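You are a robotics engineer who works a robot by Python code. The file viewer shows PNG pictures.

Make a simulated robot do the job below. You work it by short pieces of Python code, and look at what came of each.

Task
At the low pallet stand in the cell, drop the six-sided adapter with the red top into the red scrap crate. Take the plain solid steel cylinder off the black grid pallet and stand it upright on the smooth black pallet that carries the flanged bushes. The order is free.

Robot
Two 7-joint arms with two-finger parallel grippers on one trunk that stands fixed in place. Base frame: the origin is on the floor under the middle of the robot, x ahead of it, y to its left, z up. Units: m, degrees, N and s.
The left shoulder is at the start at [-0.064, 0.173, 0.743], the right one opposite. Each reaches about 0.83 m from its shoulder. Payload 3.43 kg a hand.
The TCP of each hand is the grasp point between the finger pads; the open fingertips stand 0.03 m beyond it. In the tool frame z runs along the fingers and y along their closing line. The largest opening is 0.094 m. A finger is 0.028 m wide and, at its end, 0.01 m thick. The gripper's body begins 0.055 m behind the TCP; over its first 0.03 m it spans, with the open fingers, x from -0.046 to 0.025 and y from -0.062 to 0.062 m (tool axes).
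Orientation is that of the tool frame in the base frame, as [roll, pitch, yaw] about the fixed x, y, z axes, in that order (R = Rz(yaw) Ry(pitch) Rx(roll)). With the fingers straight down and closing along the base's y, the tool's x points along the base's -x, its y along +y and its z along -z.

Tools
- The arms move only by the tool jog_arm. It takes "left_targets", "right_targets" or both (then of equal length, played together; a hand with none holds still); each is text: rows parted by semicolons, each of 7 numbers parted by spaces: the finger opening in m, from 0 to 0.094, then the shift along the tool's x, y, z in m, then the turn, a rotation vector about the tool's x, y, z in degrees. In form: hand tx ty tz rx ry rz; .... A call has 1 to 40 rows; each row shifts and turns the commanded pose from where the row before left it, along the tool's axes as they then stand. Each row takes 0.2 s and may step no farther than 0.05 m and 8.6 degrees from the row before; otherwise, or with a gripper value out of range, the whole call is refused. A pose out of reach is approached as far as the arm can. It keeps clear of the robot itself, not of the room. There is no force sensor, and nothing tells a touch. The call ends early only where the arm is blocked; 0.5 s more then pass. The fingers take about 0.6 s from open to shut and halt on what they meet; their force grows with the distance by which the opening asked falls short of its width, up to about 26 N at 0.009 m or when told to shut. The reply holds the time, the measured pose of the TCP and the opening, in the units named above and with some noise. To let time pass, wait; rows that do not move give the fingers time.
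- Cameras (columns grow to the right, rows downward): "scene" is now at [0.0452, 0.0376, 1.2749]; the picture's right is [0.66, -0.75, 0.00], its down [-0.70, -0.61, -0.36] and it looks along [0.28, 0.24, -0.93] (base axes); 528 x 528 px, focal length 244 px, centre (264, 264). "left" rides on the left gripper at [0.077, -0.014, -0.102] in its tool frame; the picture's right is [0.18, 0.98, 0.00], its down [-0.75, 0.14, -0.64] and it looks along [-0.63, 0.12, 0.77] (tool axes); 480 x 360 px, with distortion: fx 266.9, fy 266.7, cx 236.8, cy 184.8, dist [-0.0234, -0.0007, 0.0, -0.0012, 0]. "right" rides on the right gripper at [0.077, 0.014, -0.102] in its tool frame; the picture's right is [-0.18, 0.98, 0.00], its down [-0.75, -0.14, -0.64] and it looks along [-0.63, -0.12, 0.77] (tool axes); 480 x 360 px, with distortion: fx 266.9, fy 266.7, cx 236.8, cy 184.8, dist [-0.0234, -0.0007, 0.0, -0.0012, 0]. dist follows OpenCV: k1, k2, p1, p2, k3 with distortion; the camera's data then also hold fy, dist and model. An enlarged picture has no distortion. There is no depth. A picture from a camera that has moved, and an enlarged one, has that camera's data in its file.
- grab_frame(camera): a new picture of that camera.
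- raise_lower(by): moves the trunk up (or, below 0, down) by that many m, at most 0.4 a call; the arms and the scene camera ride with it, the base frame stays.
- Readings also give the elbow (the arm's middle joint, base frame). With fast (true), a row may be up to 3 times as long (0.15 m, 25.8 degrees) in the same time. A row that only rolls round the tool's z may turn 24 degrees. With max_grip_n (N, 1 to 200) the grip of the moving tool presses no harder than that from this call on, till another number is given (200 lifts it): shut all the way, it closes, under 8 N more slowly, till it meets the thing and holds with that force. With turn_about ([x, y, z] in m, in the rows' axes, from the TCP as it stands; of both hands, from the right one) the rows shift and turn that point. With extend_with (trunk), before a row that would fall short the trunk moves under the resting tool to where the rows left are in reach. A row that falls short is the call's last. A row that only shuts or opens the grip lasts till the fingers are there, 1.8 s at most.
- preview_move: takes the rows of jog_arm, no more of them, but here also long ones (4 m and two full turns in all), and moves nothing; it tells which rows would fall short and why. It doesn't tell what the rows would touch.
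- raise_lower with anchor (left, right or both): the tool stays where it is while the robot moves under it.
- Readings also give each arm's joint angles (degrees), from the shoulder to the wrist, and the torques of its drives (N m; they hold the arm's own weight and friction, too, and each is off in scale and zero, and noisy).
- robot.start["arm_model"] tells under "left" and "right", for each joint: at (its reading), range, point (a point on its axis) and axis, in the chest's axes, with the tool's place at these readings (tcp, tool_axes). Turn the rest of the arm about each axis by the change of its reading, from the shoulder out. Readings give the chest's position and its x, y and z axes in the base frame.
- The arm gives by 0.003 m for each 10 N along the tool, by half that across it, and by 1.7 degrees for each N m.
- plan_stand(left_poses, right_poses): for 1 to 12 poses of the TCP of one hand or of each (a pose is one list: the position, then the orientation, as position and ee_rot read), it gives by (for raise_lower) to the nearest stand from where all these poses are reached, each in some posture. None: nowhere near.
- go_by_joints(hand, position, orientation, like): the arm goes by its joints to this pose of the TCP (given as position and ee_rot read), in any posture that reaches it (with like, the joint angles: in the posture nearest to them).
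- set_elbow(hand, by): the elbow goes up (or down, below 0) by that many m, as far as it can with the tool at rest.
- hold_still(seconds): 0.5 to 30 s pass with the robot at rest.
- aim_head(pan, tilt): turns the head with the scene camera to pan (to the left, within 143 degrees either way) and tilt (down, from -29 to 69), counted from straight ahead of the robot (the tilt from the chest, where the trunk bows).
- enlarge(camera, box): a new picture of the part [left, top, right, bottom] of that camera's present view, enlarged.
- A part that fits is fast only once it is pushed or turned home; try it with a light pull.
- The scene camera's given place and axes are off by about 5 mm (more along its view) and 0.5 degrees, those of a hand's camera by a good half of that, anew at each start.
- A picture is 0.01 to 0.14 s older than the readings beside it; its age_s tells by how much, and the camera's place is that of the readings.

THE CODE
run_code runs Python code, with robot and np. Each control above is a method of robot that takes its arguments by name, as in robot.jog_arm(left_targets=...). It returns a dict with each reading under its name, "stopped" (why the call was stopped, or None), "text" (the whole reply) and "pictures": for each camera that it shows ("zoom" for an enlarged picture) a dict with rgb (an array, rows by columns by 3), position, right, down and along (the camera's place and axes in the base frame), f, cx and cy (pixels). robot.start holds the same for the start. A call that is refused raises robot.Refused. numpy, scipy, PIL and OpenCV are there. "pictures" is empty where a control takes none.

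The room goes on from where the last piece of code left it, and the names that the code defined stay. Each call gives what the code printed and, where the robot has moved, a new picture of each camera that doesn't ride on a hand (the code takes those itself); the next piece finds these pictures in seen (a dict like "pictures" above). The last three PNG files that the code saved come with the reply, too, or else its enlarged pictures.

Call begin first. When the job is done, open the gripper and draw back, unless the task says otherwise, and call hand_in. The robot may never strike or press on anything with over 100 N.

Request:
begin()

```text
The code runs in /workdir/runs/start0.
t: 0.0
left_position: [0.0533, 0.5254, 0.5749]
left_ee_rot: [179.9, 0.0, 180.0]
left_gripper_width: 0.0939
left_joint angles: [65.2, 4.5, -6.4, 119.7, 14.0, 33.4, -84.1]
left_joint torques: [1.13, -11.78, -1.52, -3.81, -0.01, -0.04, 0.12]
left_elbow: [0.0263, 0.3324, 1.0112]
right_position: [0.3639, 0.0095, 0.6213]
right_ee_rot: [-180.0, -0.1, 180.0]
right_gripper_width: 0.0938
right_joint angles: [-49.1, 33.6, -25.5, 95.0, -13.2, 51.2, 33.3]
right_joint torques: [-6.26, -10.83, 0.73, -5.19, -0.04, 0.05, -0.14]
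right_elbow: [0.1446, -0.1228, 0.9815]
trunk travel left (down, up): [-0.025, 0.31]
chest position: [-0.0935, 0.0001, 0.7515]
chest axes: [[0.9701, 0.0, -0.2426], [0.0, 1.0, 0.0], [0.2426, 0.0, 0.9701]]
head pan, tilt: [41.0, 68.6]
at 0 s; pictures: scene
```

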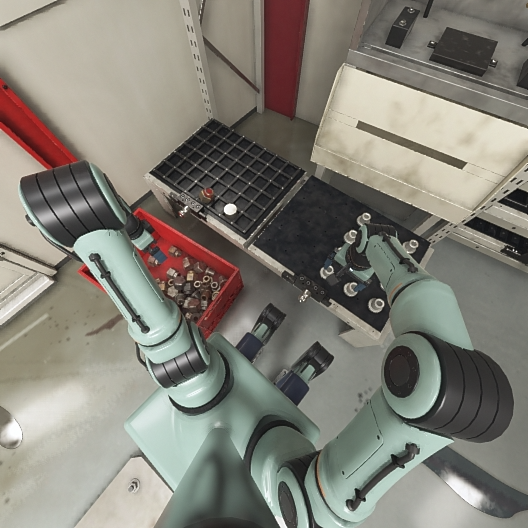

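```python
from PIL import Image
import cv2
def save(p,name,scale=1):
    im=Image.fromarray(p['rgb'].astype(np.uint8))
    if scale!=1: im=im.resize((int(im.width*scale),int(im.height*scale)),Image.LANCZOS)
    im.save(name)
print(robot.start.keys())
print(robot.start['arm_model'])
s=robot.start['pictures']['scene']
print({k:v for k,v in s.items() if k!='rgb'})
z1=robot.enlarge(camera='scene',box=[140,110,320,290]); save(z1['pictures']['zoom'],'a.png')
z2=robot.enlarge(camera='scene',box=[250,170,440,360]); save(z2['pictures']['zoom'],'b.png')
z3=robot.enlarge(camera='scene',box=[70,180,260,370]); save(z3['pictures']['zoom'],'c.png')
print(z1['text'])
print({k:v for k,v in z1['pictures']['zoom'].items() if k!='rgb'})
```

```text
dict_keys(['stopped', 'text', 't', 'left_position', 'left_ee_rot', 'left_gripper_width', 'left_joint angles', 'left_joint torques', 'left_elbow', 'right_position', 'right_ee_rot', 'right_gripper_width', 'right_joint angles', 'right_joint torques', 'right_elbow', 'trunk travel left (down, up)', 'chest position', 'chest axes', 'head pan, tilt', 'pictures', 'arm_model'])
{'left': {'at': [65.21, 4.45, -6.39, 119.67, 13.99, 33.37, -84.13], 'range': [[-129.0, 129.0], [-84.0, 118.0], [-147.0, 147.0], [2.0, 147.0], [-164.0, 164.0], [-115.0, 115.0], [-172.0, 172.0]], 'point': [[0.03, 0.1192, -0.1485], [0.03, 0.1734, 0.0], [0.0331, 0.2129, 0.0883], [0.0517, 0.3356, 0.2801], [0.0827, 0.4155, 0.2254], [0.1347, 0.5262, 0.0642], [0.1517, 0.5262, -0.0037]], 'axis': [[0.0, 0.3429, 0.9394], [-0.9078, 0.3939, -0.1438], [-0.0326, -0.4081, -0.9124], [-0.9487, 0.2999, -0.1003], [-0.2572, -0.5472, 0.7965], [-0.965, 0.1021, -0.2414], [-0.2427, 0.0, 0.9701]], 'slides': [False, False, False, False, False, False, False], 'tcp': [0.1845, 0.5262, -0.1347], 'tool_axes': [[-0.9701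, -0.0002, -0.2427], [-0.0002, 1.0, 0.0], [0.2427, 0.0, -0.9701]]}, 'right': {'at': [-49.1, 33.57, -25.55, 94.97, -13.18, 51.23, 33.35], 'range': [[-129.0, 129.0], [-84.0, 118.0], [-147.0, 147.0], [2.0, 147.0], [-164.0, 164.0], [-115.0, 115.0], [-172.0, 172.0]], 'point': [[0.03, -0.1192, -0.1485], [0.03, -0.1734, 0.0], [0.065, -0.1631, 0.0896], [0.1758, -0.1234, 0.2854], [0.2657, -0.0774, 0.2742], [0.4243, 0.0094, 0.1832], [0.4413, 0.0094, 0.1153]], 'axis': [[0.0, 0.3429, -0.9394], [-0.7559, 0.615, 0.2245], [0.3621, 0.107, 0.926], [-0.4467, 0.8918, 0.0716], [0.7837, 0.4287, -0.4495], [-0.5334, 0.8353, -0.1332], [0.2426, 0.0001, -0.9702]], 'slides': [False, False, False, False, False, False, False], 'tcp': [0.474, 0.0094, -0.0157], 'tool_axes': [[-0.9702, -0.0001, -0.2426], [-0.0001, 1.0, 0.0001], [0.2426, 0.0001, -0.9702]]}}
{'position': array([0.0452, 0.0376, 1.2749]), 'right': array([ 0.6561, -0.7547,  0.    ]), 'down': array([-0.7026, -0.6108, -0.3649]), 'along': array([ 0.2754,  0.2394, -0.931 ]), 'f': 243.6, 'cx': 264.0, 'cy': 264.0, 'age_s': 0.042}
2.93 times; it has an f, cx and cy of its own
{'position': array([0.0452, 0.0376, 1.2749]), 'right': array([ 0.6561, -0.7547,  0.    ]), 'down': array([-0.7026, -0.6108, -0.3649]), 'along': array([ 0.2754,  0.2394, -0.931 ]), 'f': 714.6, 'cx': 363.7, 'cy': 451.7, 'age_s': 0.042}
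at 0 s; pictures: a.png, b.png, c.png
```

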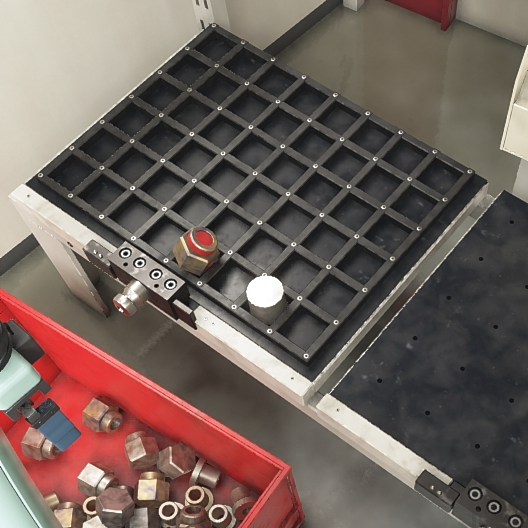

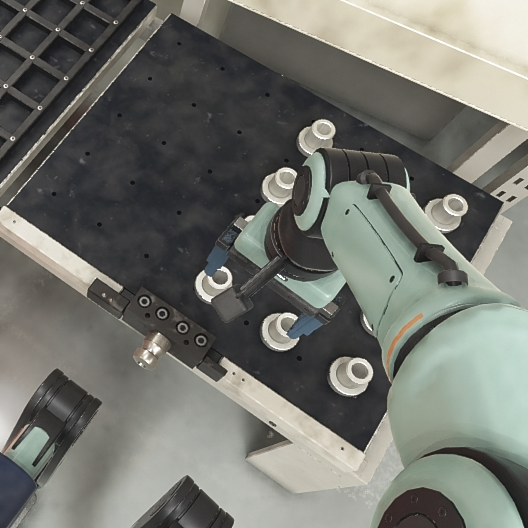

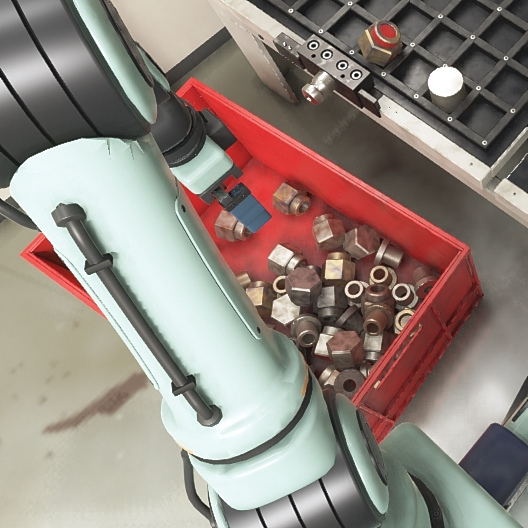

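```python
l=robot.grab_frame(camera='left'); r=robot.grab_frame(camera='right')
L0=l['pictures']['left']; R0=r['pictures']['right']
print({k:v for k,v in L0.items() if k!='rgb'})
print({k:v for k,v in R0.items() if k!='rgb'})
save(L0,'a.png',2); save(R0,'b.png',2)
z=robot.enlarge(camera='scene',box=[180,160,260,240]); Z0=z['pictures']['zoom']; save(Z0,'c.png',1.5)
print({k:v for k,v in Z0.items() if k!='rgb'})
```

```text
{'position': array([-0.0226,  0.5122,  0.6763]), 'right': array([-0.1837,  0.983 , -0.    ]), 'down': array([0.7541, 0.141 , 0.6415]), 'along': array([ 0.6306,  0.1178, -0.7672]), 'f': 266.9, 'cx': 236.8, 'cy': 184.8, 'fy': 266.7, 'dist': array([-0.0234, -0.0007,  0.    , -0.0012,  0.    ]), 'model': 'radial', 'age_s': 0.053}
{'position': array([0.2874, 0.024 , 0.7211]), 'right': array([0.1849, 0.9827, 0.0014]), 'down': array([ 0.754 , -0.1429,  0.6412]), 'along': array([ 0.6304, -0.1175, -0.7674]), 'f': 266.9, 'cx': 236.8, 'cy': 184.8, 'fy': 266.7, 'dist': array([-0.0234, -0.0007,  0.    , -0.0012,  0.    ]), 'model': 'radial', 'age_s': 0.05}
{'position': array([0.0452, 0.0376, 1.2749]), 'right': array([ 0.6561, -0.7547,  0.    ]), 'down': array([-0.7026, -0.6108, -0.3649]), 'along': array([ 0.2754,  0.2394, -0.931 ]), 'f': 1607.9, 'cx': 554.4, 'cy': 686.4, 'age_s': 0.042}
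at 0 s; pictures: a.png, b.png, c.png
```

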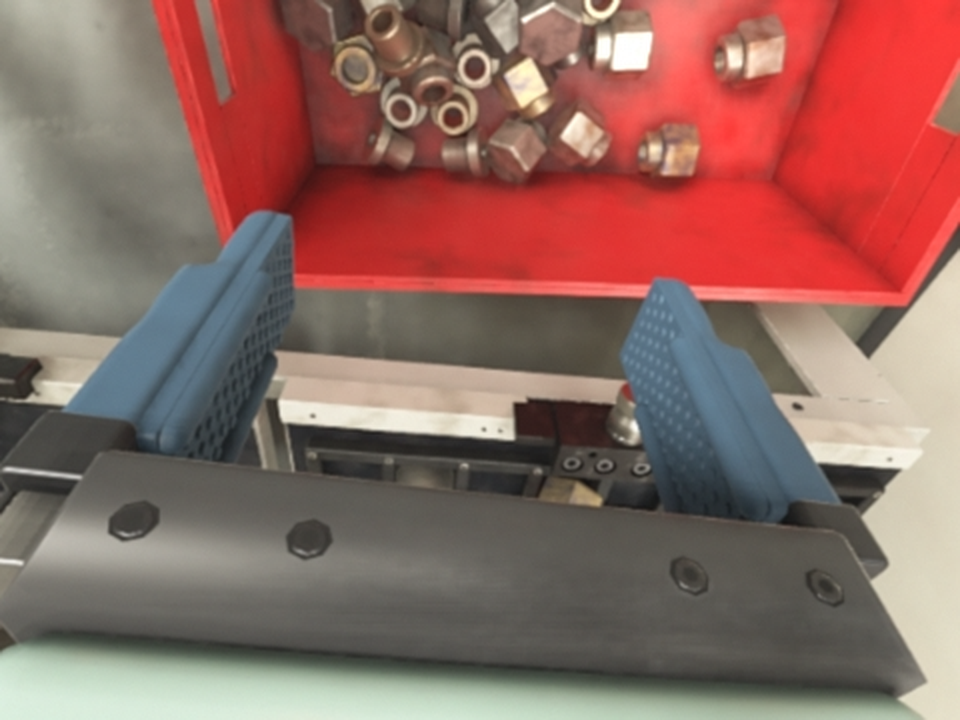

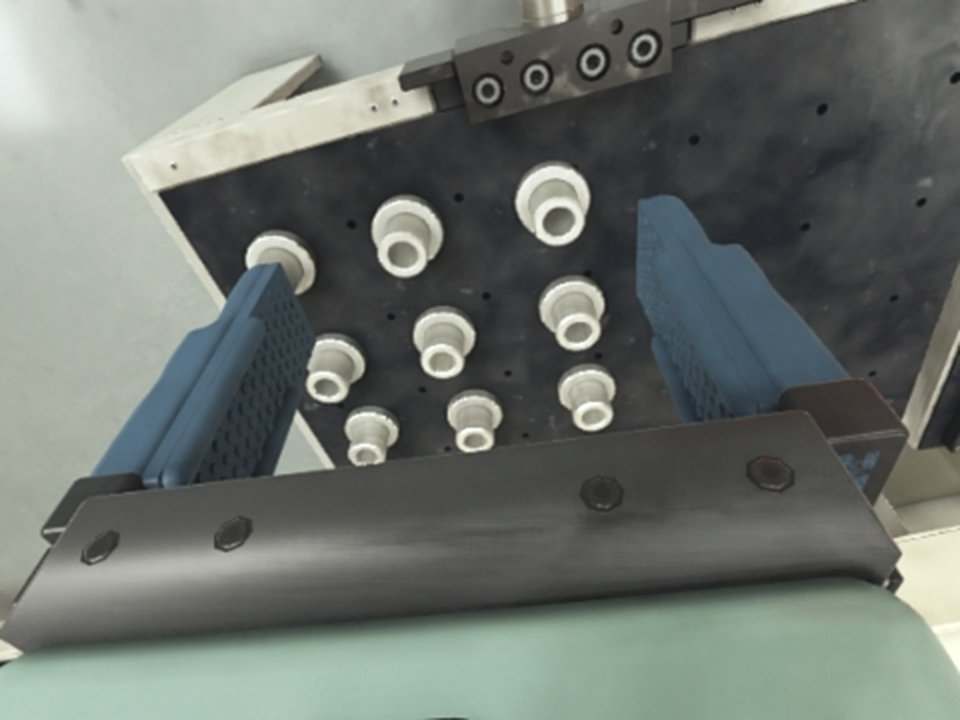

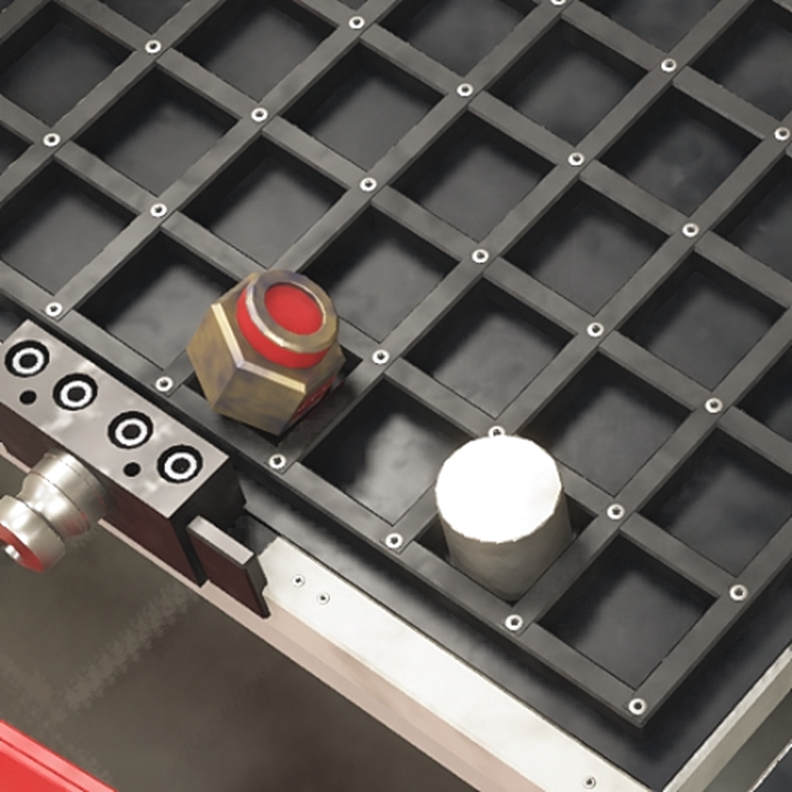

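```python
from scipy.spatial.transform import Rotation as Rot
def ray(p,u,v,scale=1):
    if scale!=1: u=(u+0.5)/scale-0.5; v=(v+0.5)/scale-0.5
    if 'dist' in p:
        K=np.array([[p['f'],0,p['cx']],[0,p['fy'],p['cy']],[0,0,1]])
        x,y=cv2.undistortPoints(np.array([[[u,v]]],float),K,np.array(p['dist']))[0,0]
    else:
        x=(u-p['cx'])/p['f']; y=(v-p['cy'])/p.get('fy',p['f'])
    d=np.array(p['along'])+x*np.array(p['right'])+y*np.array(p['down'])
    return np.array(p['position']),d/np.linalg.norm(d)
def onz(p,u,v,z,scale=1):
    o,d=ray(p,u,v,scale); return o+d*(z-o[2])/d[2]
def tri(rs):
    A=np.zeros((3,3));b=np.zeros(3)
    for o,d in rs:
        M=np.eye(3)-np.outer(d,d);A+=M;b+=M@o
    x=np.linalg.solve(A,b)
    return x,[round(float(np.linalg.norm(np.cross(x-o,d))),4) for o,d in rs]
def proj(p,X,scale=1):
    q=np.array(X)-p['position']; x=q@p['right']/(q@p['along']); y=q@p['down']/(q@p['along'])
    if 'dist' in p:
        k1,k2,p1,p2,k3=p['dist']; r2=x*x+y*y; f=1+k1*r2+k2*r2*r2
        x,y=x*f+2*p1*x*y+p2*(r2+2*x*x), y*f+p1*(r2+2*y*y)+2*p2*x*y
    u=p['f']*x+p['cx']; v=p.get('fy',p['f'])*y+p['cy']
    return np.array([(u+.5)*scale-.5,(v+.5)*scale-.5])
np.set_printoptions(precision=4,suppress=True)
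ZA=z1['pictures']['zoom'];ZB=z2['pictures']['zoom'];ZC=z3['pictures']['zoom']
for a,b in [((158,192),(364,453)),((559,221),(215,280)),((488,90),(202,341)),((537,76),(183,327)),((593,62),(163,314)),((644,47),(144,302)),((695,140),(132,267)),((593,414),(324,130))]:
    print(tri([ray(R0,*a,2),ray(ZB,*b)]))
print('left')
for a,b in [((572,464),(179,464)),((605,465),(130,431)),((642,468),(76,393)),((464,466),(394,540)),((313,455),(638,706))]:
    print(tri([ray(L0,*a,2),ray(Z0,*b,1.5)]))
print('crate')
for a,b in [((905,305),(192,78)),((228,283),(468,247))]:
    print(tri([ray(L0,*a,2),ray(ZC,*b)]))
```

```text
(array([ 0.3915, -0.2259,  0.3492]), [0.0038, 0.0038])
(array([0.5274, 0.0669, 0.2128]), [0.0008, 0.0008])
(array([0.3501, 0.0224, 0.4279]), [0.0026, 0.0026])
(array([0.3535, 0.0504, 0.4109]), [0.0048, 0.0048])
(array([0.3592, 0.0835, 0.3824]), [0.0047, 0.0047])
(array([0.3608, 0.1157, 0.3658]), [0.0049, 0.0049])
(array([0.4486, 0.1818, 0.2512]), [0.0087, 0.0087])
(array([ 1.133 ,  0.1141, -0.0944]), [0.0142, 0.0142])
left
(array([0.3277, 0.6685, 0.3636]), [0.0016, 0.0016])
(array([0.3262, 0.6997, 0.3611]), [0.0015, 0.0015])
(array([0.3248, 0.7347, 0.3601]), [0.001, 0.001])
(array([0.3675, 0.5768, 0.3478]), [0.0021, 0.0021])
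(array([0.3762, 0.4364, 0.3496]), [0.0022, 0.0022])
crate
(array([0.1644, 0.9518, 0.2657]), [0.0009, 0.0009])
(array([0.2425, 0.3555, 0.2926]), [0.0047, 0.0047])
at 0 s; pictures: none, as the robot has not moved
```

```python
for nm,uv in [('r0',(164,384)),('r1',(277,461)),('r2',(394,540)),('r3',(514,622)),('r4',(638,706)),('s1',(380,357)),('s2',(497,432)),('s3',(615,511)),('s4',(738,592))]:
    print(nm,onz(Z0,*uv,0.349,1.5))
for z in (0.37,0.38,0.39,0.40,0.41):
    print(z,'cyl top',onz(Z0,498,488,z,1.5),'adp top',onz(Z0,292,307,z,1.5))
for uv in [(8,205),(170,13),(503,205),(364,453)]: print('smooth',onz(ZB,*uv,0.335))
for uv in [(192,78),(468,247),(22,254),(375,440)]: print('crate',onz(ZC,*uv,0.28))
for P in ([0.40,0.68,0.37],[0.41,0.54,0.37],[0.5,0.25,0.37]):
  for rot in ([180,0,180],[180,0,225]):
    try:
        r=robot.plan_stand(left_poses=[P+rot]); print(P,rot,r['text'])
    except Exception as e: print(e)
```

```text
r0 [0.3584 0.7176 0.349 ]
r1 [0.3632 0.6481 0.349 ]
r2 [0.3683 0.5784 0.349 ]
r3 [0.373  0.5085 0.349 ]
r4 [0.378  0.4387 0.349 ]
s1 [0.4343 0.6531 0.349 ]
s2 [0.4401 0.5835 0.349 ]
s3 [0.4444 0.514  0.349 ]
s4 [0.4493 0.4441 0.349 ]
0.37 cyl top [0.4102 0.5504 0.37  ] adp top [0.4187 0.6889 0.37  ]
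0.38 cyl top [0.4061 0.5447 0.38  ] adp top [0.4146 0.6817 0.38  ]
0.39 cyl top [0.4021 0.539  0.39  ] adp top [0.4104 0.6745 0.39  ]
0.4 cyl top [0.3981 0.5334 0.4   ] adp top [0.4063 0.6673 0.4   ]
0.41 cyl top [0.394  0.5277 0.41  ] adp top [0.4022 0.6601 0.41  ]
smooth [0.3622 0.3763 0.335 ]
smooth [0.8234 0.4115 0.335 ]
smooth [ 0.8628 -0.1995  0.335 ]
smooth [ 0.4009 -0.2314  0.335 ]
crate [0.163  0.9377 0.28  ]
crate [0.2492 0.3625 0.28  ]
crate [-0.2158  0.8795  0.28  ]
crate [-0.0484  0.2628  0.28  ]
[0.4, 0.68, 0.37] [180, 0, 180] by: None
[0.4, 0.68, 0.37] [180, 0, 225] by: None
[0.41, 0.54, 0.37] [180, 0, 180] by: None
[0.41, 0.54, 0.37] [180, 0, 225] by: None
[0.5, 0.25, 0.37] [180, 0, 180] by: None
[0.5, 0.25, 0.37] [180, 0, 225] by: None
at 0 s; pictures: scene
```

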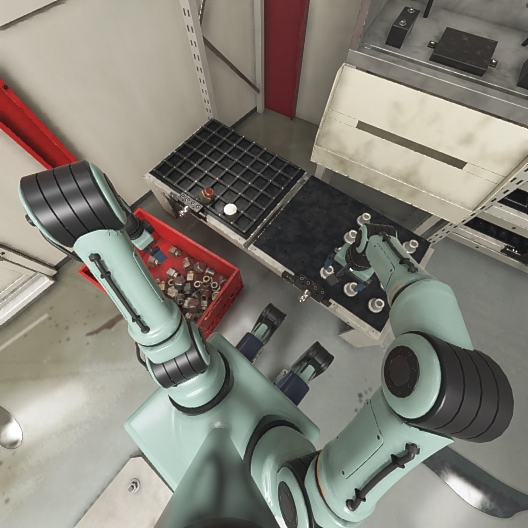

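```python
from scipy.optimize import least_squares
AM=robot.start['arm_model']
state=dict(robot.start)
def fk(q,hand='left',st=None,allp=False):
    st=st or state
    m=AM[hand]; R=np.eye(3); t=np.zeros(3); pts=[]
    for i in range(7):
        a=np.array(m['axis'][i]); a=a/np.linalg.norm(a); p=np.array(m['point'][i])
        pts.append(R@p+t)
        Ri=Rot.from_rotvec(a*np.radians(q[i]-m['at'][i])).as_matrix()
        t=R@(p-Ri@p)+t; R=R@Ri
    C=np.array(st['chest axes']).T; c=np.array(st['chest position'])
    T=np.array(m['tool_axes'])
    P=C@(R@np.array(m['tcp'])+t)+c
    Rt=C@R@T.T
    if allp: return P,Rt,[C@p+c for p in pts]
    return P,Rt
P,Rt,pts=fk(state['left_joint angles'],allp=True); print(P);print(Rt);print(np.array(pts))
P,Rt,pts=fk(state['right_joint angles'],'right',allp=True); print(P);print(Rt)
def Rtool(az,tilt,roll=0):
    # az: azimuth of lean, tilt from vertical, camera on the back side for roll 0
    return (Rot.from_euler('z',az,degrees=True)*Rot.from_euler('y',-tilt,degrees=True)*Rot.from_euler('xyz',[180,0,180],degrees=True)*Rot.from_euler('z',roll,degrees=True)).as_matrix()
def eul(R): return [float(x) for x in Rot.from_matrix(R).as_euler('xyz',degrees=True)]
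print(Rtool(0,30))
for nm,P,az in (('adp',[0.40,0.685,0.375],45),('adp',[0.40,0.685,0.375],4),('cyl',[0.4065,0.546,0.37],40),('cyl',[0.4065,0.546,0.37],4),('put',[0.47,0.27,0.37],10)):
  for roll in (0,180):
    out=[]
    for tilt in (10,20,30,40,50,60):
        r=robot.plan_stand(left_poses=[P+eul(Rtool(az,tilt,roll))]); out.append((tilt,r['text']))
    print(nm,az,roll,out)
```

```text
[0.0526 0.5259 0.5756]
[[-1.     -0.001  -0.0004]
 [-0.001   1.     -0.0018]
 [ 0.0004 -0.0018 -1.    ]]
[[-0.1004  0.1193  0.6002]
 [-0.0644  0.1735  0.7442]
 [-0.0399  0.2131  0.8291]
 [ 0.0247  0.3359  1.0105]
 [ 0.0415  0.4157  0.9498]
 [ 0.0527  0.5262  0.7807]
 [ 0.0527  0.5261  0.7107]]
[0.3622 0.0099 0.621 ]
[[-1.     -0.0022 -0.0003]
 [-0.0022  1.      0.0001]
 [ 0.0003  0.0001 -1.    ]]
[[-0.866  0.     0.5  ]
 [ 0.     1.     0.   ]
 [-0.5    0.    -0.866]]
adp 45 0 [(10, 'by: None'), (20, 'by: None'), (30, 'by: None'), (40, 'by: None'), (50, 'by: 0.0'), (60, 'by: 0.0')]
adp 45 180 [(10, 'by: None'), (20, 'by: None'), (30, 'by: None'), (40, 'by: None'), (50, 'by: 0.0'), (60, 'by: 0.0')]
adp 4 0 [(10, 'by: None'), (20, 'by: None'), (30, 'by: None'), (40, 'by: None'), (50, 'by: None'), (60, 'by: None')]
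adp 4 180 [(10, 'by: None'), (20, 'by: None'), (30, 'by: None'), (40, 'by: None'), (50, 'by: None'), (60, 'by: None')]
cyl 40 0 [(10, 'by: 0.0'), (20, 'by: 0.0'), (30, 'by: 0.0'), (40, 'by: 0.0'), (50, 'by: 0.0'), (60, 'by: 0.0')]
cyl 40 180 [(10, 'by: 0.0'), (20, 'by: 0.0'), (30, 'by: 0.0'), (40, 'by: 0.0'), (50, 'by: 0.0'), (60, 'by: 0.0')]
cyl 4 0 [(10, 'by: None'), (20, 'by: 0.0'), (30, 'by: 0.0'), (40, 'by: 0.0'), (50, 'by: 0.0'), (60, 'by: 0.0')]
cyl 4 180 [(10, 'by: None'), (20, 'by: 0.0'), (30, 'by: 0.0'), (40, 'by: 0.0'), (50, 'by: 0.0'), (60, 'by: 0.0')]
put 10 0 [(10, 'by: 0.0'), (20, 'by: 0.0'), (30, 'by: 0.0'), (40, 'by: 0.0'), (50, 'by: 0.0'), (60, 'by: 0.0')]
put 10 180 [(10, 'by: 0.0'), (20, 'by: 0.0'), (30, 'by: 0.0'), (40, 'by: 0.0'), (50, 'by: 0.0'), (60, 'by: 0.0')]
at 0 s; pictures: scene
```

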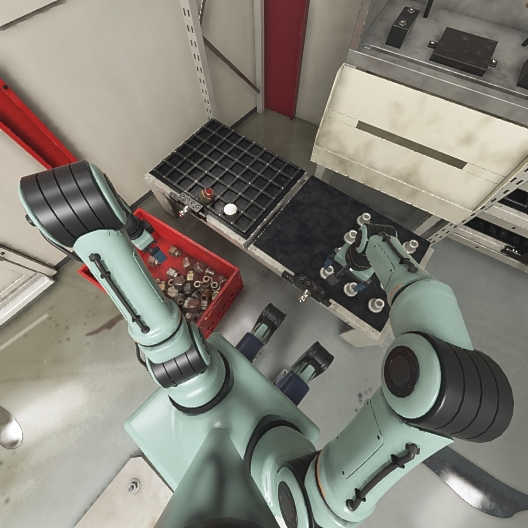

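```python
def upd(r):
    for k,v in r.items():
        if k not in('pictures','text'): state[k]=v
    return r
def pose(hand='left'):
    return np.array(state[hand+'_position']),Rot.from_euler('xyz',state[hand+'_ee_rot'],degrees=True).as_matrix()
def rows_to(P0,R0_,P1,R1,g,step=0.02,dstep=5):
    rv=Rot.from_matrix(R0_.T@R1).as_rotvec()
    n=max(1,int(np.ceil(max(np.linalg.norm(P1-P0)/step,np.degrees(np.linalg.norm(rv))/dstep))))
    out=[];R=R0_
    for i in range(n):
        d=R.T@(P1-P0)/n
        out.append([g,*d,*np.degrees(rv/n)])
        R=R@Rot.from_rotvec(rv/n).as_matrix()
    return out
def txt(rows): return '; '.join(' '.join('%.5f'%x for x in r) for r in rows)
def show(hand='left'):
    print('t',state['t'],'pos',state[hand+'_position'],'rot',state[hand+'_ee_rot'],'w',state[hand+'_gripper_width'],'\n q',state[hand+'_joint angles'],'\n tq',state[hand+'_joint torques'],'elbow',state[hand+'_elbow'],'stopped',state['stopped'])
def move(P1,R1=None,g=0.094,step=0.02,dstep=5,hand='left',preview=False,**kw):
    P0,R0_=pose(hand)
    if R1 is None: R1=R0_
    rows=rows_to(P0,R0_,np.array(P1,float),R1,g,step,dstep)
    if preview:
        r=robot.preview_move(**{hand+'_targets':txt(rows)}); print(r['text']); return r
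    for i in range(0,len(rows),40):
        r=upd(robot.jog_arm(**{hand+'_targets':txt(rows[i:i+40])},**kw))
        if r['stopped']: print('STOP',r['stopped']); break
    show(hand); return r
def ik(P,R,q0,hand='left',w=1e-4):
    rg=np.array(AM[hand]['range'])
    q0=np.clip(np.array(q0,float),rg[:,0]+1,rg[:,1]-1)
    def f(q):
        p,r=fk(q,hand)
        return np.r_[(p-P)*10,Rot.from_matrix(r.T@R).as_rotvec(),(q-q0)*w]
    s=least_squares(f,q0,bounds=(rg[:,0],rg[:,1]))
    p,r=fk(s.x,hand)
    return s.x,np.linalg.norm(p-P),np.degrees(np.linalg.norm(Rot.from_matrix(r.T@R).as_rotvec()))
q0=state['left_joint angles']
for nm,P,az,tilts in (('adp',[0.40,0.685,0.385],45,(35,40,45,50)),('cyl',[0.4065,0.546,0.38],40,(5,10,20,30)),('put',[0.47,0.27,0.38],10,(5,10,20,30))):
  for roll in (0,180):
    for tilt in tilts:
        best=[]
        for j7 in (-120,0,120):
            q,e,a=ik(np.array(P),Rtool(az,tilt,roll),list(q0[:6])+[j7]); best.append((round(e,4)+a*0.001,q,e,a))
        best.sort(key=lambda x:x[0]); _,q,e,a=best[0]
        print(nm,roll,tilt,np.round(q),round(e,4),round(a,1))
```

```text
adp 0 35 [45. 64. -3. 42.  6. 15. -9.] 0.0 0.0
adp 0 40 [ 46.  63.   0.  48.   5.   5. -11.] 0.0 0.0
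adp 0 45 [ 48.  62.   4.  53.   2.  -4. -10.] 0.0 0.0
adp 0 50 [ 49.  62.   5.  56.  -2. -12.  -7.] 0.0 0.0
adp 180 35 [ 42.  65. -14.  42.  27.  16. 158.] 0.0 0.0
adp 180 40 [ 44.  63.  -6.  48.  33.   6. 146.] 0.0 0.0
adp 180 45 [ 51.  62.  10.  53.  30.  -5. 137.] 0.0 0.0
adp 180 50 [  41.   62.  -12.   56.  -21.  -14. -155.] 0.0 0.0
cyl 0 5 [33. 62. -9. 42.  0. 48.  2.] 0.0 0.0
cyl 0 10 [32. 58. -9. 52. -0. 37.  2.] 0.0 0.0
cyl 0 20 [ 31.  53. -11.  67.   2.  17.   1.] 0.0 0.0
cyl 0 30 [ 29.  51. -12.  76. -51.  -1.  55.] 0.0 0.0
cyl 180 5 [  38.   62.    6.   42.  -16.   48. -172.] 0.0 0.0
cyl 180 10 [  37.   58.    2.   52.  -14.   37. -171.] 0.0 0.0
cyl 180 20 [  37.   53.    0.   67.  -21.   18. -162.] 0.0 0.0
cyl 180 30 [  30.   51.  -12.   76.  -21.   -0. -156.] 0.0 0.0
put 0 5 [  3.  57. -12.  70. -12.  32.   7.] 0.0 0.0
put 0 10 [  1.  55. -16.  76. -10.  23.   7.] 0.0 0.0
put 0 20 [  25.   53.   21.   86.   90.  -25. -114.] 0.0 0.0
put 0 30 [ 25.  52.  18.  93.  50. -24. -74.] 0.0 0.0
put 180 5 [  10.   56.   -0.   70.  -29.   34. -162.] 0.0 0.0
put 180 10 [   9.   54.   -3.   76.  -32.   25. -158.] 0.0 0.0
put 180 20 [   0.   53.  -17.   86.  -29.    6. -154.] 0.0 0.0
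put 180 30 [ 12.  51.  -0.  93.  39. -16. 128.] 0.0 0.0
at 0 s; pictures: none, as the robot has not moved
```

```python
Pv=[0.26,0.55,0.53]; Rv=Rtool(30,15,0)
move(Pv,Rv,preview=True)
r=move(Pv,Rv)
print(r['pictures'].keys())
L1=robot.grab_frame(camera='left')['pictures']['left']; save(L1,'a.png',2)
```

```text
every row is in reach
t 2.8 pos [0.2594, 0.551, 0.5295] rot [180.0, 15.0, -149.9] w 0.0939 
 q [43.1, 19.6, -7.1, 101.4, 15.9, 21.7, -35.6] 
 tq [-0.19, -14.86, -0.53, -4.28, 0.11, -0.37, 0.08] elbow [0.0913, 0.3655, 0.9546] stopped None
dict_keys([])
at 3 s; pictures: scene, a.png
```

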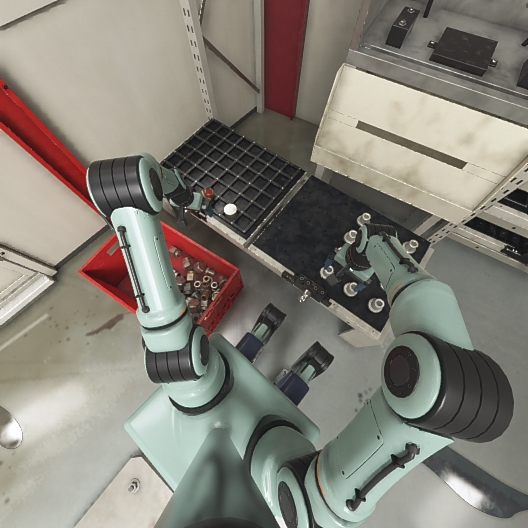

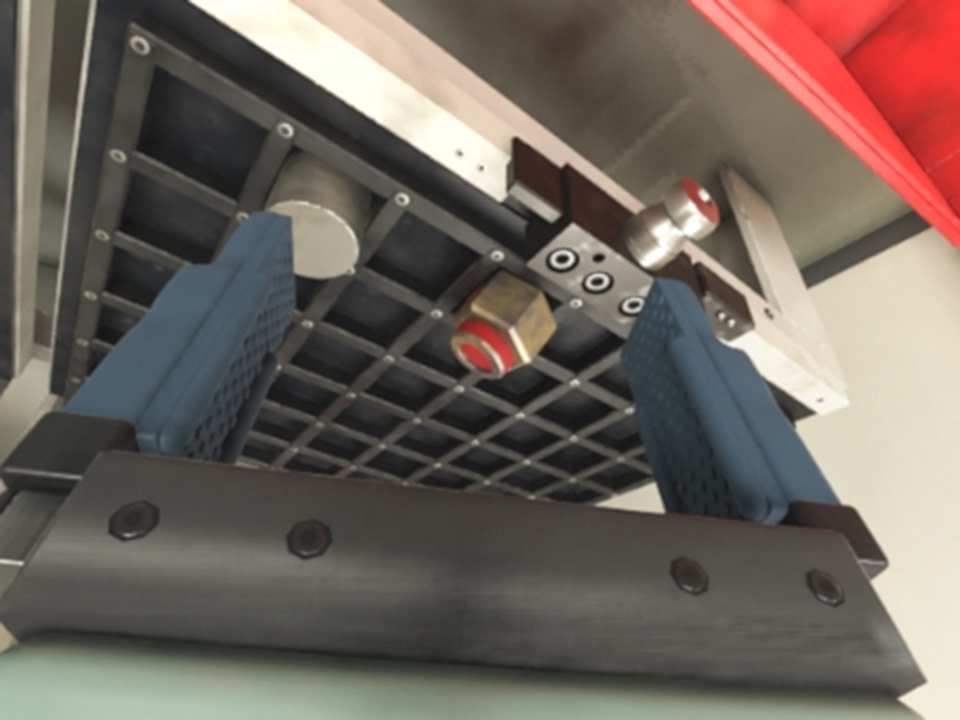

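```python
for nm,a,b in [('r0',(576,303),(164,384)),('r1',(497,256),(277,461)),('r2',(402,199),(394,540)),('r3',(286,130),(514,622)),('r4',(140,45),(638,706)),('s1',(436,314),(380,357)),('s4',(119,156),(738,592)),('clamp',(562,259),(179,464)),('clamp2',(597,281),(130,431)),('adp',(475,355),(292,307)),('cyl',(311,239),(498,488))]:
    print(nm,tri([ray(L1,*a,2),ray(Z0,*b,1.5)]))
Z1=robot.enlarge(camera='left',box=[200,110,300,210])['pictures']['zoom']; save(Z1,'a.png',2); print(Z1['rgb'].shape)
Z2=robot.enlarge(camera='left',box=[110,55,210,155])['pictures']['zoom']; save(Z2,'b.png',2)
```

```text
r0 (array([0.3626, 0.7267, 0.3367]), [0.0, 0.0])
r1 (array([0.365 , 0.6508, 0.3424]), [0.0014, 0.0014])
r2 (array([0.3671, 0.5766, 0.3483]), [0.0022, 0.0022])
r3 (array([0.3701, 0.5053, 0.3517]), [0.0023, 0.0023])
r4 (array([0.3739, 0.4348, 0.3544]), [0.0023, 0.0023])
s1 (array([0.4348, 0.653 , 0.3471]), [0.0011, 0.0011])
s4 (array([0.4457, 0.4406, 0.3533]), [0.002, 0.002])
clamp (array([0.3322, 0.6777, 0.3509]), [0.0012, 0.0012])
clamp2 (array([0.3307, 0.7105, 0.3483]), [0.0003, 0.0003])
adp (array([0.4114, 0.6744, 0.3874]), [0.0017, 0.0017])
cyl (array([0.406 , 0.5442, 0.3762]), [0.0026, 0.0026])
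(358, 480, 3)
at 3 s; pictures: a.png, b.png
```

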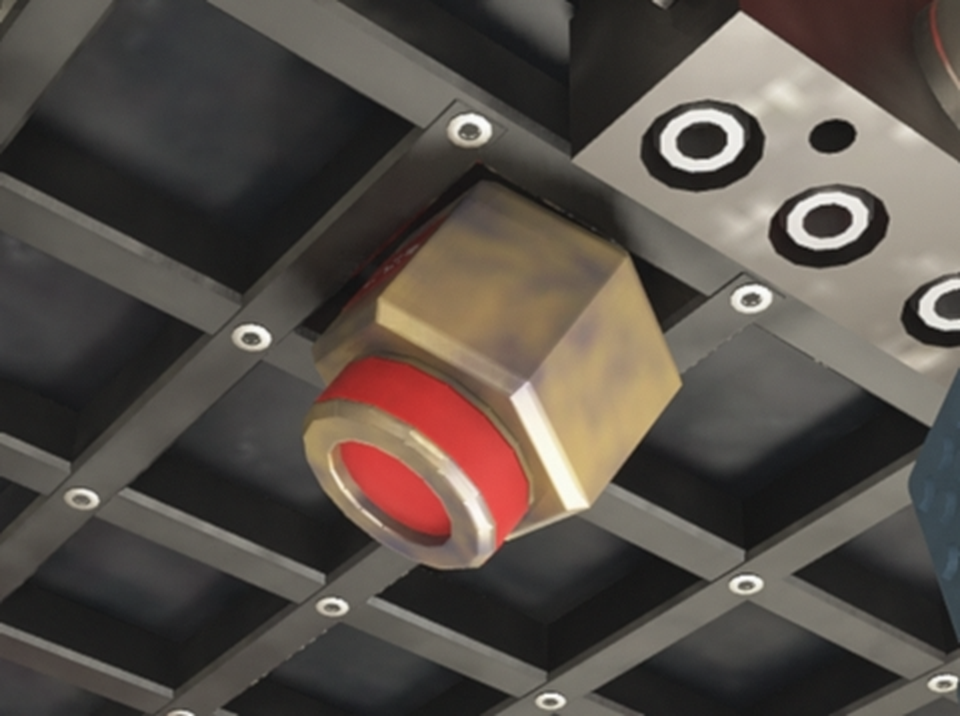

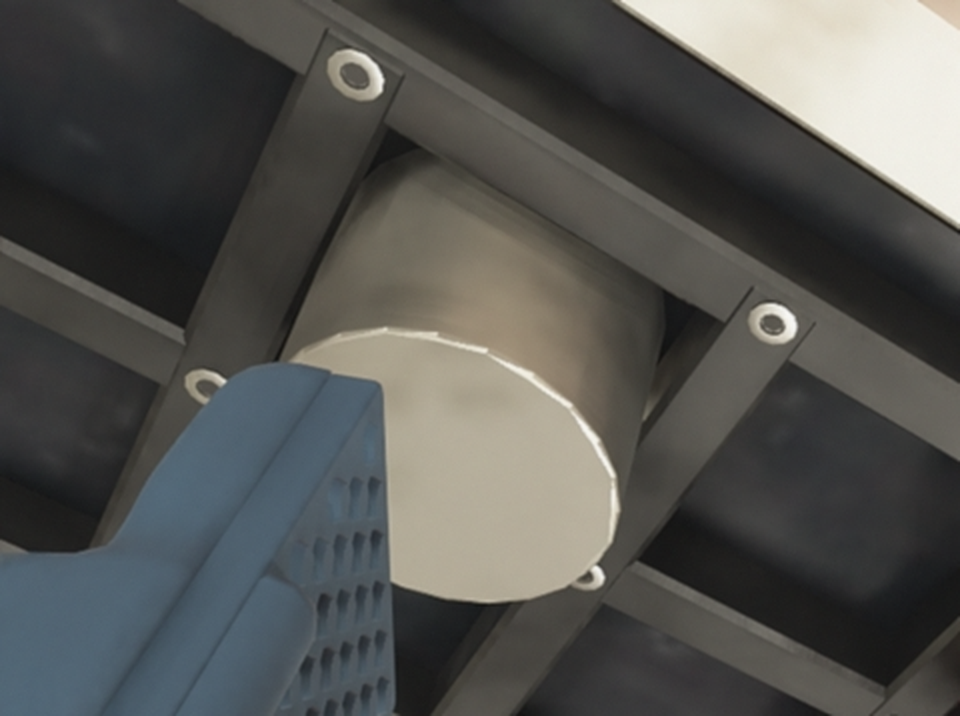

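```python
views=[(L1,pose())]
def snap(name=None):
    r=robot.grab_frame(camera='left'); upd(r)
    p=r['pictures']['left']; views.append((p,pose()))
    if name: save(p,name,2)
    return p
for i,(Pv,Rv) in enumerate([([0.27,0.67,0.48],Rtool(10,20,0)),([0.33,0.56,0.47],Rtool(5,15,0)),([0.38,0.47,0.48],Rtool(55,15,0))]):
    r=move(Pv,Rv,preview=True)
    if 'every row' not in r['text']: continue
    move(Pv,Rv); robot.hold_still(seconds=0.5)
    snap('abc'[i]+'.png')
```

```text
every row is in reach
t 4.6 pos [0.2711, 0.6705, 0.4803] rot [-179.8, 19.8, -170.0] w 0.0939 
 q [63.3, 41.6, 7.9, 66.0, 20.4, 37.9, -67.1] 
 tq [1.18, -18.61, 0.36, -5.35, 0.3, -0.29, 0.07] elbow [0.0777, 0.4484, 0.8414] stopped None
every row is in reach
t 6.9 pos [0.328, 0.5594, 0.4684] rot [179.6, 15.0, -175.1] w 0.0939 
 q [46.3, 35.3, 1.1, 81.7, 12.9, 28.4, -55.1] 
 tq [-1.04, -17.88, -0.11, -4.31, 0.06, -0.27, 0.15] elbow [0.123, 0.4028, 0.8787] stopped None
every row is in reach
t 9.8 pos [0.3811, 0.4703, 0.4848] rot [-180.0, 15.0, -124.9] w 0.0939 
 q [2.4, 37.6, -38.3, 89.9, 15.7, 22.6, 12.8] 
 tq [-3.48, -14.55, -2.58, -4.52, 0.03, -0.24, 0.16] elbow [0.1977, 0.2869, 0.9028] stopped None
at 10 s; pictures: scene, a.png, b.png, c.png
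```

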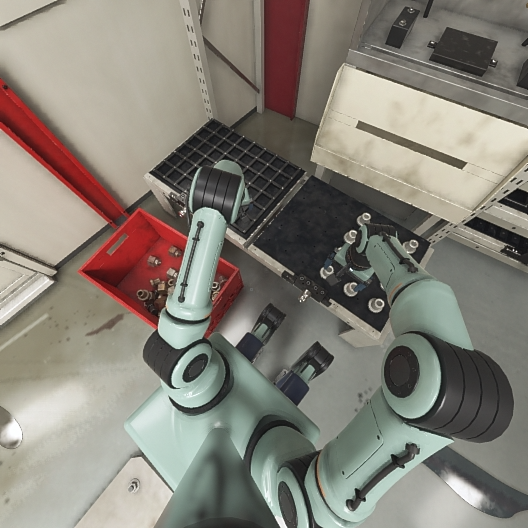

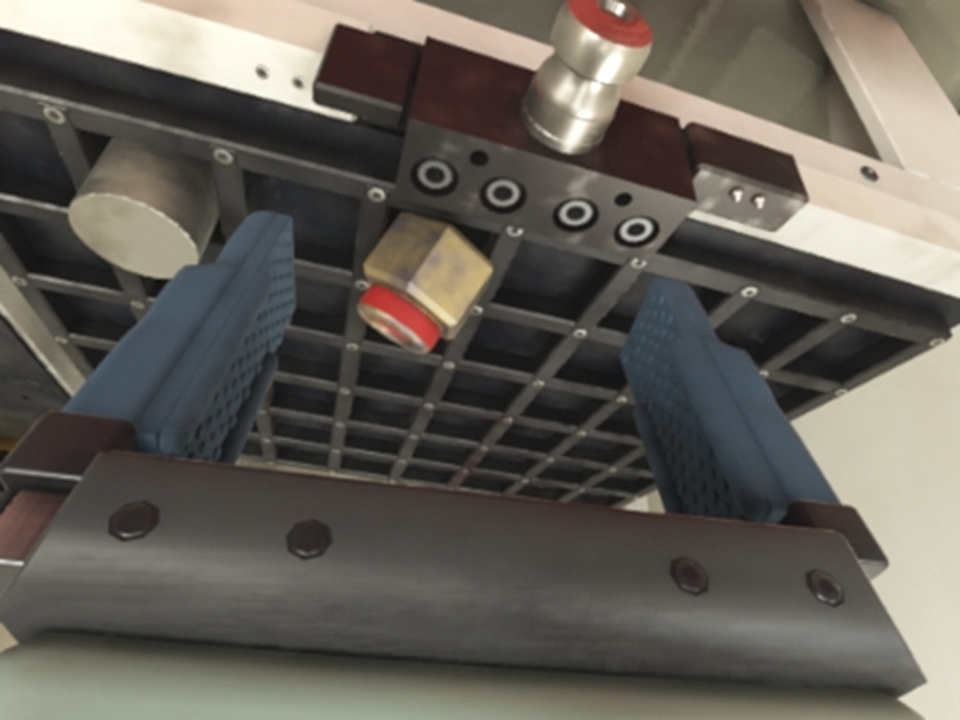

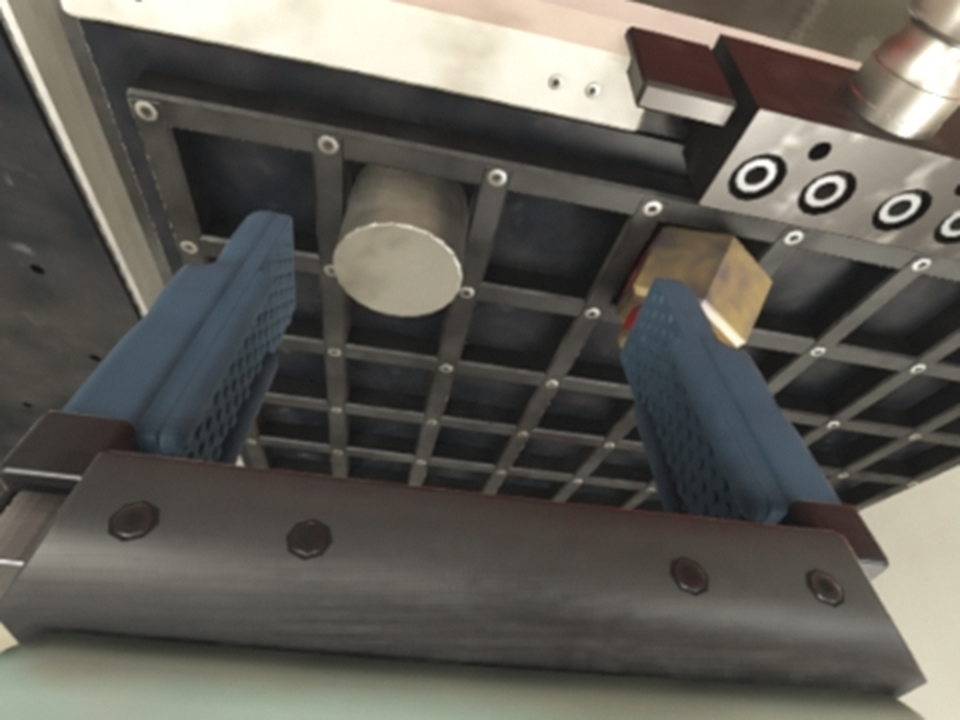

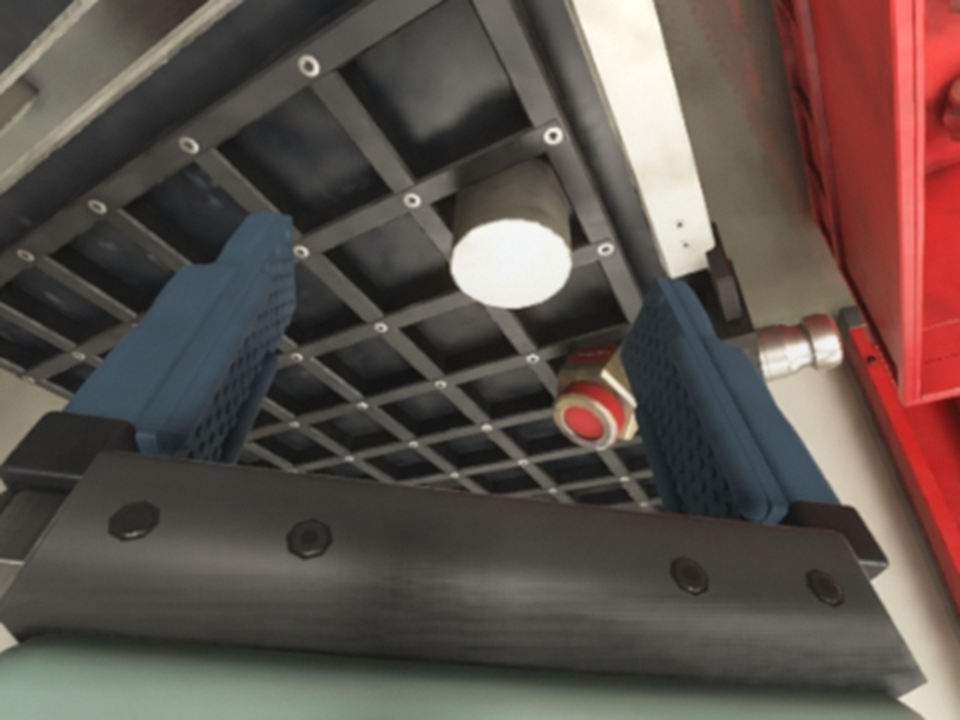

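```python
obs=[{(0,4):(576,303),(0,3):(497,256),(0,2):(402,199),(0,1):(286,130),(0,0):(140,45),(1,3):(436,314),(1,0):(119,156),(2,0):(102,235),(2,3):(389,358),(1,5):(574,383)},
{(0,1):(54,114),(0,2):(223,156),(0,3):(376,195),(0,4):(514,230),(0,5):(638,262),(0,6):(749,291),(0,7):(849,317),(0,8):(937,342),(1,5):(580,333),(2,3):(352,346),(2,4):(449,366)},
{(0,0):(146,110),(0,1):(328,144),(0,2):(497,177),(0,3):(652,208),(0,4):(793,237),(0,5):(921,265),(1,0):(189,246),(1,2):(467,292),(1,3):(593,313),(2,1):(335,352),(2,2):(446,368),(2,3):(552,383),(1,5):(818,352)},
{(0,1):(553,135),(0,2):(605,248),(1,0):(308,66),(1,1):(412,200),(2,0):(189,145),(2,1):(301,251),(2,2):(381,327),(1,3):(532,358),(3,0):(97,207),(4,0):(25,255),(2,3):(441,384)}]
sobs={(0,4):(164,384),(0,3):(277,461),(0,2):(394,540),(0,1):(514,622),(0,0):(638,706),(1,3):(380,357),(1,2):(497,432),(1,1):(615,511),(1,0):(738,592),(0,5):(54,309),(1,5):(158,210),(2,3):(480,256),(2,2):(595,329),(2,1):(713,405),(2,4):(368,184),(3,3):(576,158)}
def corr(p,c):
    # c: offset and rotation in camera axes
    A=np.array([p['right'],p['down'],p['along']]).T
    q=dict(p); q['position']=np.array(p['position'])+A@c[:3]
    B=A@Rot.from_rotvec(c[3:6]).as_matrix(); q['right'],q['down'],q['along']=B.T
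    return q
def gp(g,i,j):
    c,s=np.cos(g[3]),np.sin(g[3]); return np.array([g[0]+c*i*g[4]-s*j*g[5],g[1]+s*i*g[4]+c*j*g[5],g[2]])
def res(x):
    g=x[:6];h=x[6:12];sc=x[12:18];out=[]
    for k,o in enumerate(obs):
        d=x[18+6*k:24+6*k]
        p=corr(corr(views[k][0],h),d)
        for ij,uv in o.items(): out+=list((proj(p,gp(g,*ij),2)-uv)/1.0)
        out+=list(d[:3]/0.0007)+list(d[3:]/np.radians(0.15))
    p=corr(Z0,sc)
    for ij,uv in sobs.items(): out+=list((proj(p,gp(g,*ij),1.5)-uv)/1.0)
    out+=list(h[:3]/0.003)+list(h[3:]/np.radians(0.3))+list(sc[:3]/0.006)+list(sc[3:]/np.radians(0.5))
    return np.array(out)
x0=np.r_[0.378,0.4387,0.349,0.07,0.07,0.07,np.zeros(12+24)]
S=least_squares(res,x0,x_scale='jac'); G=S.x[:6];HC=S.x[6:12];SC=S.x[12:18]
print(G,HC,SC,np.sqrt(np.mean(S.fun**2)));print(S.x[18:].reshape(4,6))
print(np.sqrt(np.diag(np.linalg.inv(S.jac.T@S.jac)))[:12])
V=[corr(corr(views[k][0],HC),S.x[18+6*k:24+6*k]) for k in range(4)]
Zc=corr(Z0,SC); Z1c=corr(corr(Z1,HC),S.x[18:24]); Z2c=corr(corr(Z2,HC),S.x[18:24])
print('cyl top',tri([ray(V[2],398,269,2),ray(V[3],511,263,2),ray(Zc,498,488,1.5)]))
print('adp top',tri([ray(Z1c,398,485,2),ray(V[3],585,420,2),ray(Zc,291,309,1.5),ray(V[1],394,329,2)]))
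print('clamp',tri([ray(V[0],562,259,2),ray(V[1],434,176,2),ray(V[2],757,177,2),ray(Zc,179,464,1.5)]))
print('cell centres',gp(G,.5,1.5),gp(G,.5,3.5))
for k,nm in ((1,'a'),(3,'b')):
    c=proj(V[k],[0.40,0.68,0.37]); im=Image.fromarray(views[k][0]['rgb']).crop((int(c[0])-50,int(c[1])-50,int(c[0])+50,int(c[1])+50)).resize((800,800),Image.BICUBIC); im.save(nm+'.png'); print(int(c[0])-50,int(c[1])-50)
Z3=robot.enlarge(camera='left',box=[250,160,350,235])['pictures']['zoom']; save(Z3,'b.png',2)
```

```text
[0.3728 0.4351 0.3511 0.0732 0.0715 0.0699] [ 0.0006 -0.0006  0.0016 -0.0012  0.0006  0.0019] [ 0.0036  0.0017 -0.0045 -0.0031 -0.0036 -0.0021] 0.35379890413581466
[[-0.0002 -0.0002  0.0001  0.0005  0.0002 -0.0009]
 [-0.0002  0.0004  0.0001 -0.0012 -0.0011  0.0002]
 [ 0.0003 -0.0001 -0.0003  0.0002  0.0002  0.0001]
 [ 0.0001 -0.0001  0.0001  0.0003  0.0008  0.0011]]
[0.0014 0.0014 0.0031 0.0036 0.0003 0.0003 0.0014 0.0025 0.0019 0.0023
 0.0031 0.0025]
cyl top (array([0.4013, 0.542 , 0.3784]), [0.0005, 0.0005, 0.001])
adp top (array([0.4026, 0.669 , 0.3932]), [0.0001, 0.0007, 0.0005, 0.0002])
clamp (array([0.3218, 0.6645, 0.3681]), [0.0004, 0.0, 0.0002, 0.0003])
cell centres [0.4008 0.5422 0.3511] [0.3906 0.6815 0.3511]
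160 97
244 148
at 10 s; pictures: a.png, b.png
```

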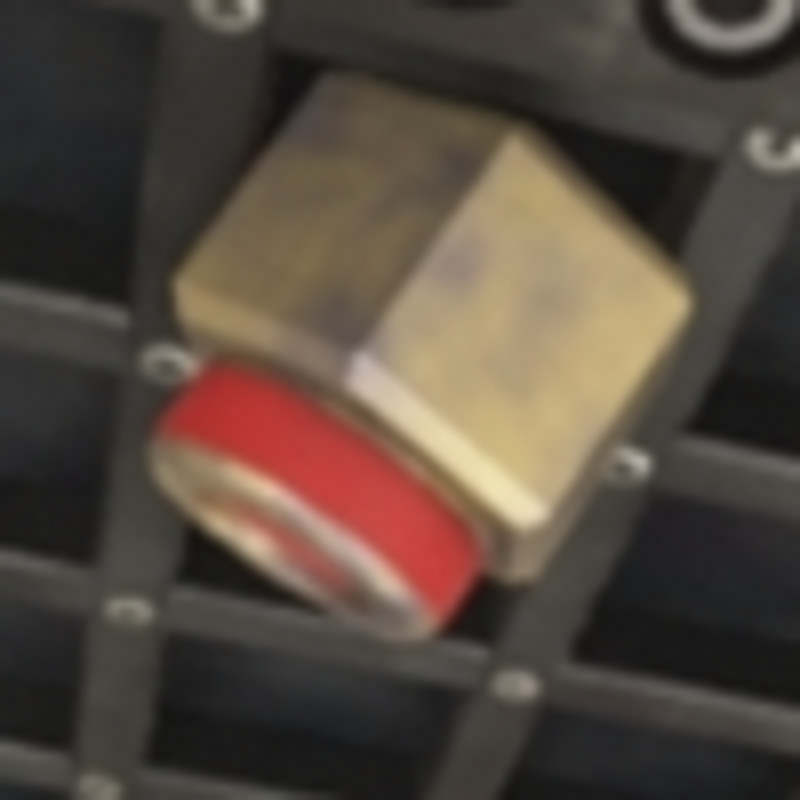

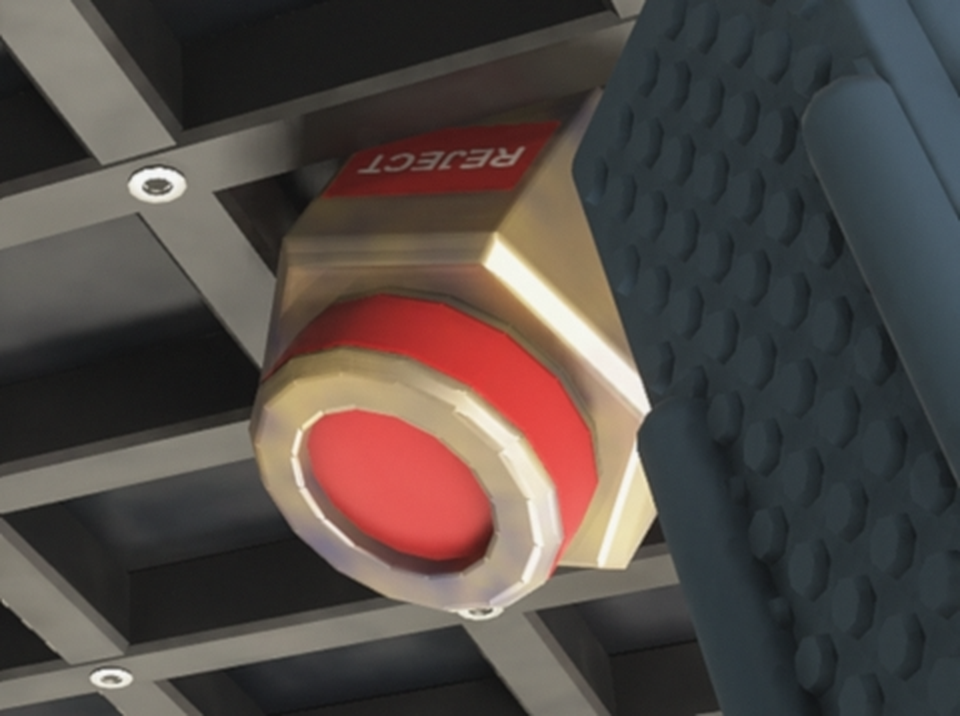

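```python
Z3c=corr(corr(Z3,HC),S.x[36:42])
def cr(u,v): return ray(V[1],160+u/8-.5,97+v/8-.5)
pts={'A':[ray(Z1c,379,297,2),cr(175,283),ray(Z3c,493,236,2),ray(Zc,302,396,1.5)],
'B':[ray(Z1c,527,383,2),cr(362,352),ray(Zc,236,364,1.5)],
'C':[ray(Z1c,588,505,2),cr(547,510),ray(Zc,212,308,1.5)],
'D':[ray(Z3c,286,238,2),ray(Z1c,315,343,2),ray(Zc,343,362,1.5)],
'Bb':[ray(Z1c,627,251,2),cr(515,130),ray(Zc,214,411,1.5)],
'Cb':[ray(Z1c,681,383,2),cr(692,298),ray(Zc,187,352,1.5)]}
X={}
for k,v in pts.items(): X[k],e=tri(v); print(k,X[k],e)
ax=(X['B']-X['Bb'])+(X['C']-X['Cb']); print('len',np.linalg.norm(ax)/2); ax/=np.linalg.norm(ax); print('axis',ax,np.degrees(np.arccos(ax[2])))
cen=(X['D']+X['C'])/2; print('hex top centre',cen,'across corners',np.linalg.norm(X['D']-X['C']))
for a,b in ('AB','BC','DA'):
    n=(X[a]+X[b])/2-cen; print(a,b,np.linalg.norm(X[a]-X[b]),'flat half',np.linalg.norm(n),n/np.linalg.norm(n),np.degrees(np.arctan2(n[1],n[0])))
t=np.array([0.4026,0.669,0.3932])-cen; print(t,np.linalg.norm(t),t/np.linalg.norm(t))
# cylinder diameter
for k,uvs in ((2,[(334,264),(462,275)]),(3,[(451,265),(571,262)])):
    a,b=[onz(V[k],*uv,0.3784,2) for uv in uvs]; print(a,b,np.linalg.norm(a-b))
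```

```text
A [0.3823 0.646  0.374 ] [0.0002, 0.0002, 0.001, 0.0012]
B [0.3675 0.6686 0.3896] [0.0004, 0.0009, 0.0005]
C [0.3796 0.6955 0.3957] [0.0009, 0.0003, 0.0007]
D [0.4111 0.6529 0.3625] [0.0007, 0.0002, 0.0005]
Bb [0.3542 0.6802 0.3598] [0.0007, 0.0003, 0.0007]
Cb [0.3661 0.7079 0.3673] [0.0008, 0.0003, 0.001]
len 0.034225488776161994
axis [ 0.391  -0.3516  0.8506] 31.723843301092163
hex top centre [0.3953 0.6742 0.3791] across corners 0.0625111520758424
A B 0.031195934316870226 flat half 0.02665737547350947 [-0.7667 -0.6339  0.1014] -140.4180109123008
B C 0.030074988930789703 flat half 0.02683517025177059 [-0.8119  0.2923  0.5053] 160.1975403296585
D A 0.03179057342022635 flat half 0.02705384516549479 [ 0.0498 -0.9146 -0.4013] -86.88091588438914
[ 0.0073 -0.0052  0.0141] 0.016705542821333533 [ 0.4349 -0.3114  0.8449]
[0.4063 0.5145 0.3784] [0.3959 0.5691 0.3784] 0.055615178843917076
[0.4271 0.5321 0.3784] [0.3753 0.5513 0.3784] 0.05525322488505992
at 10 s; pictures: none, as the robot has not moved
```

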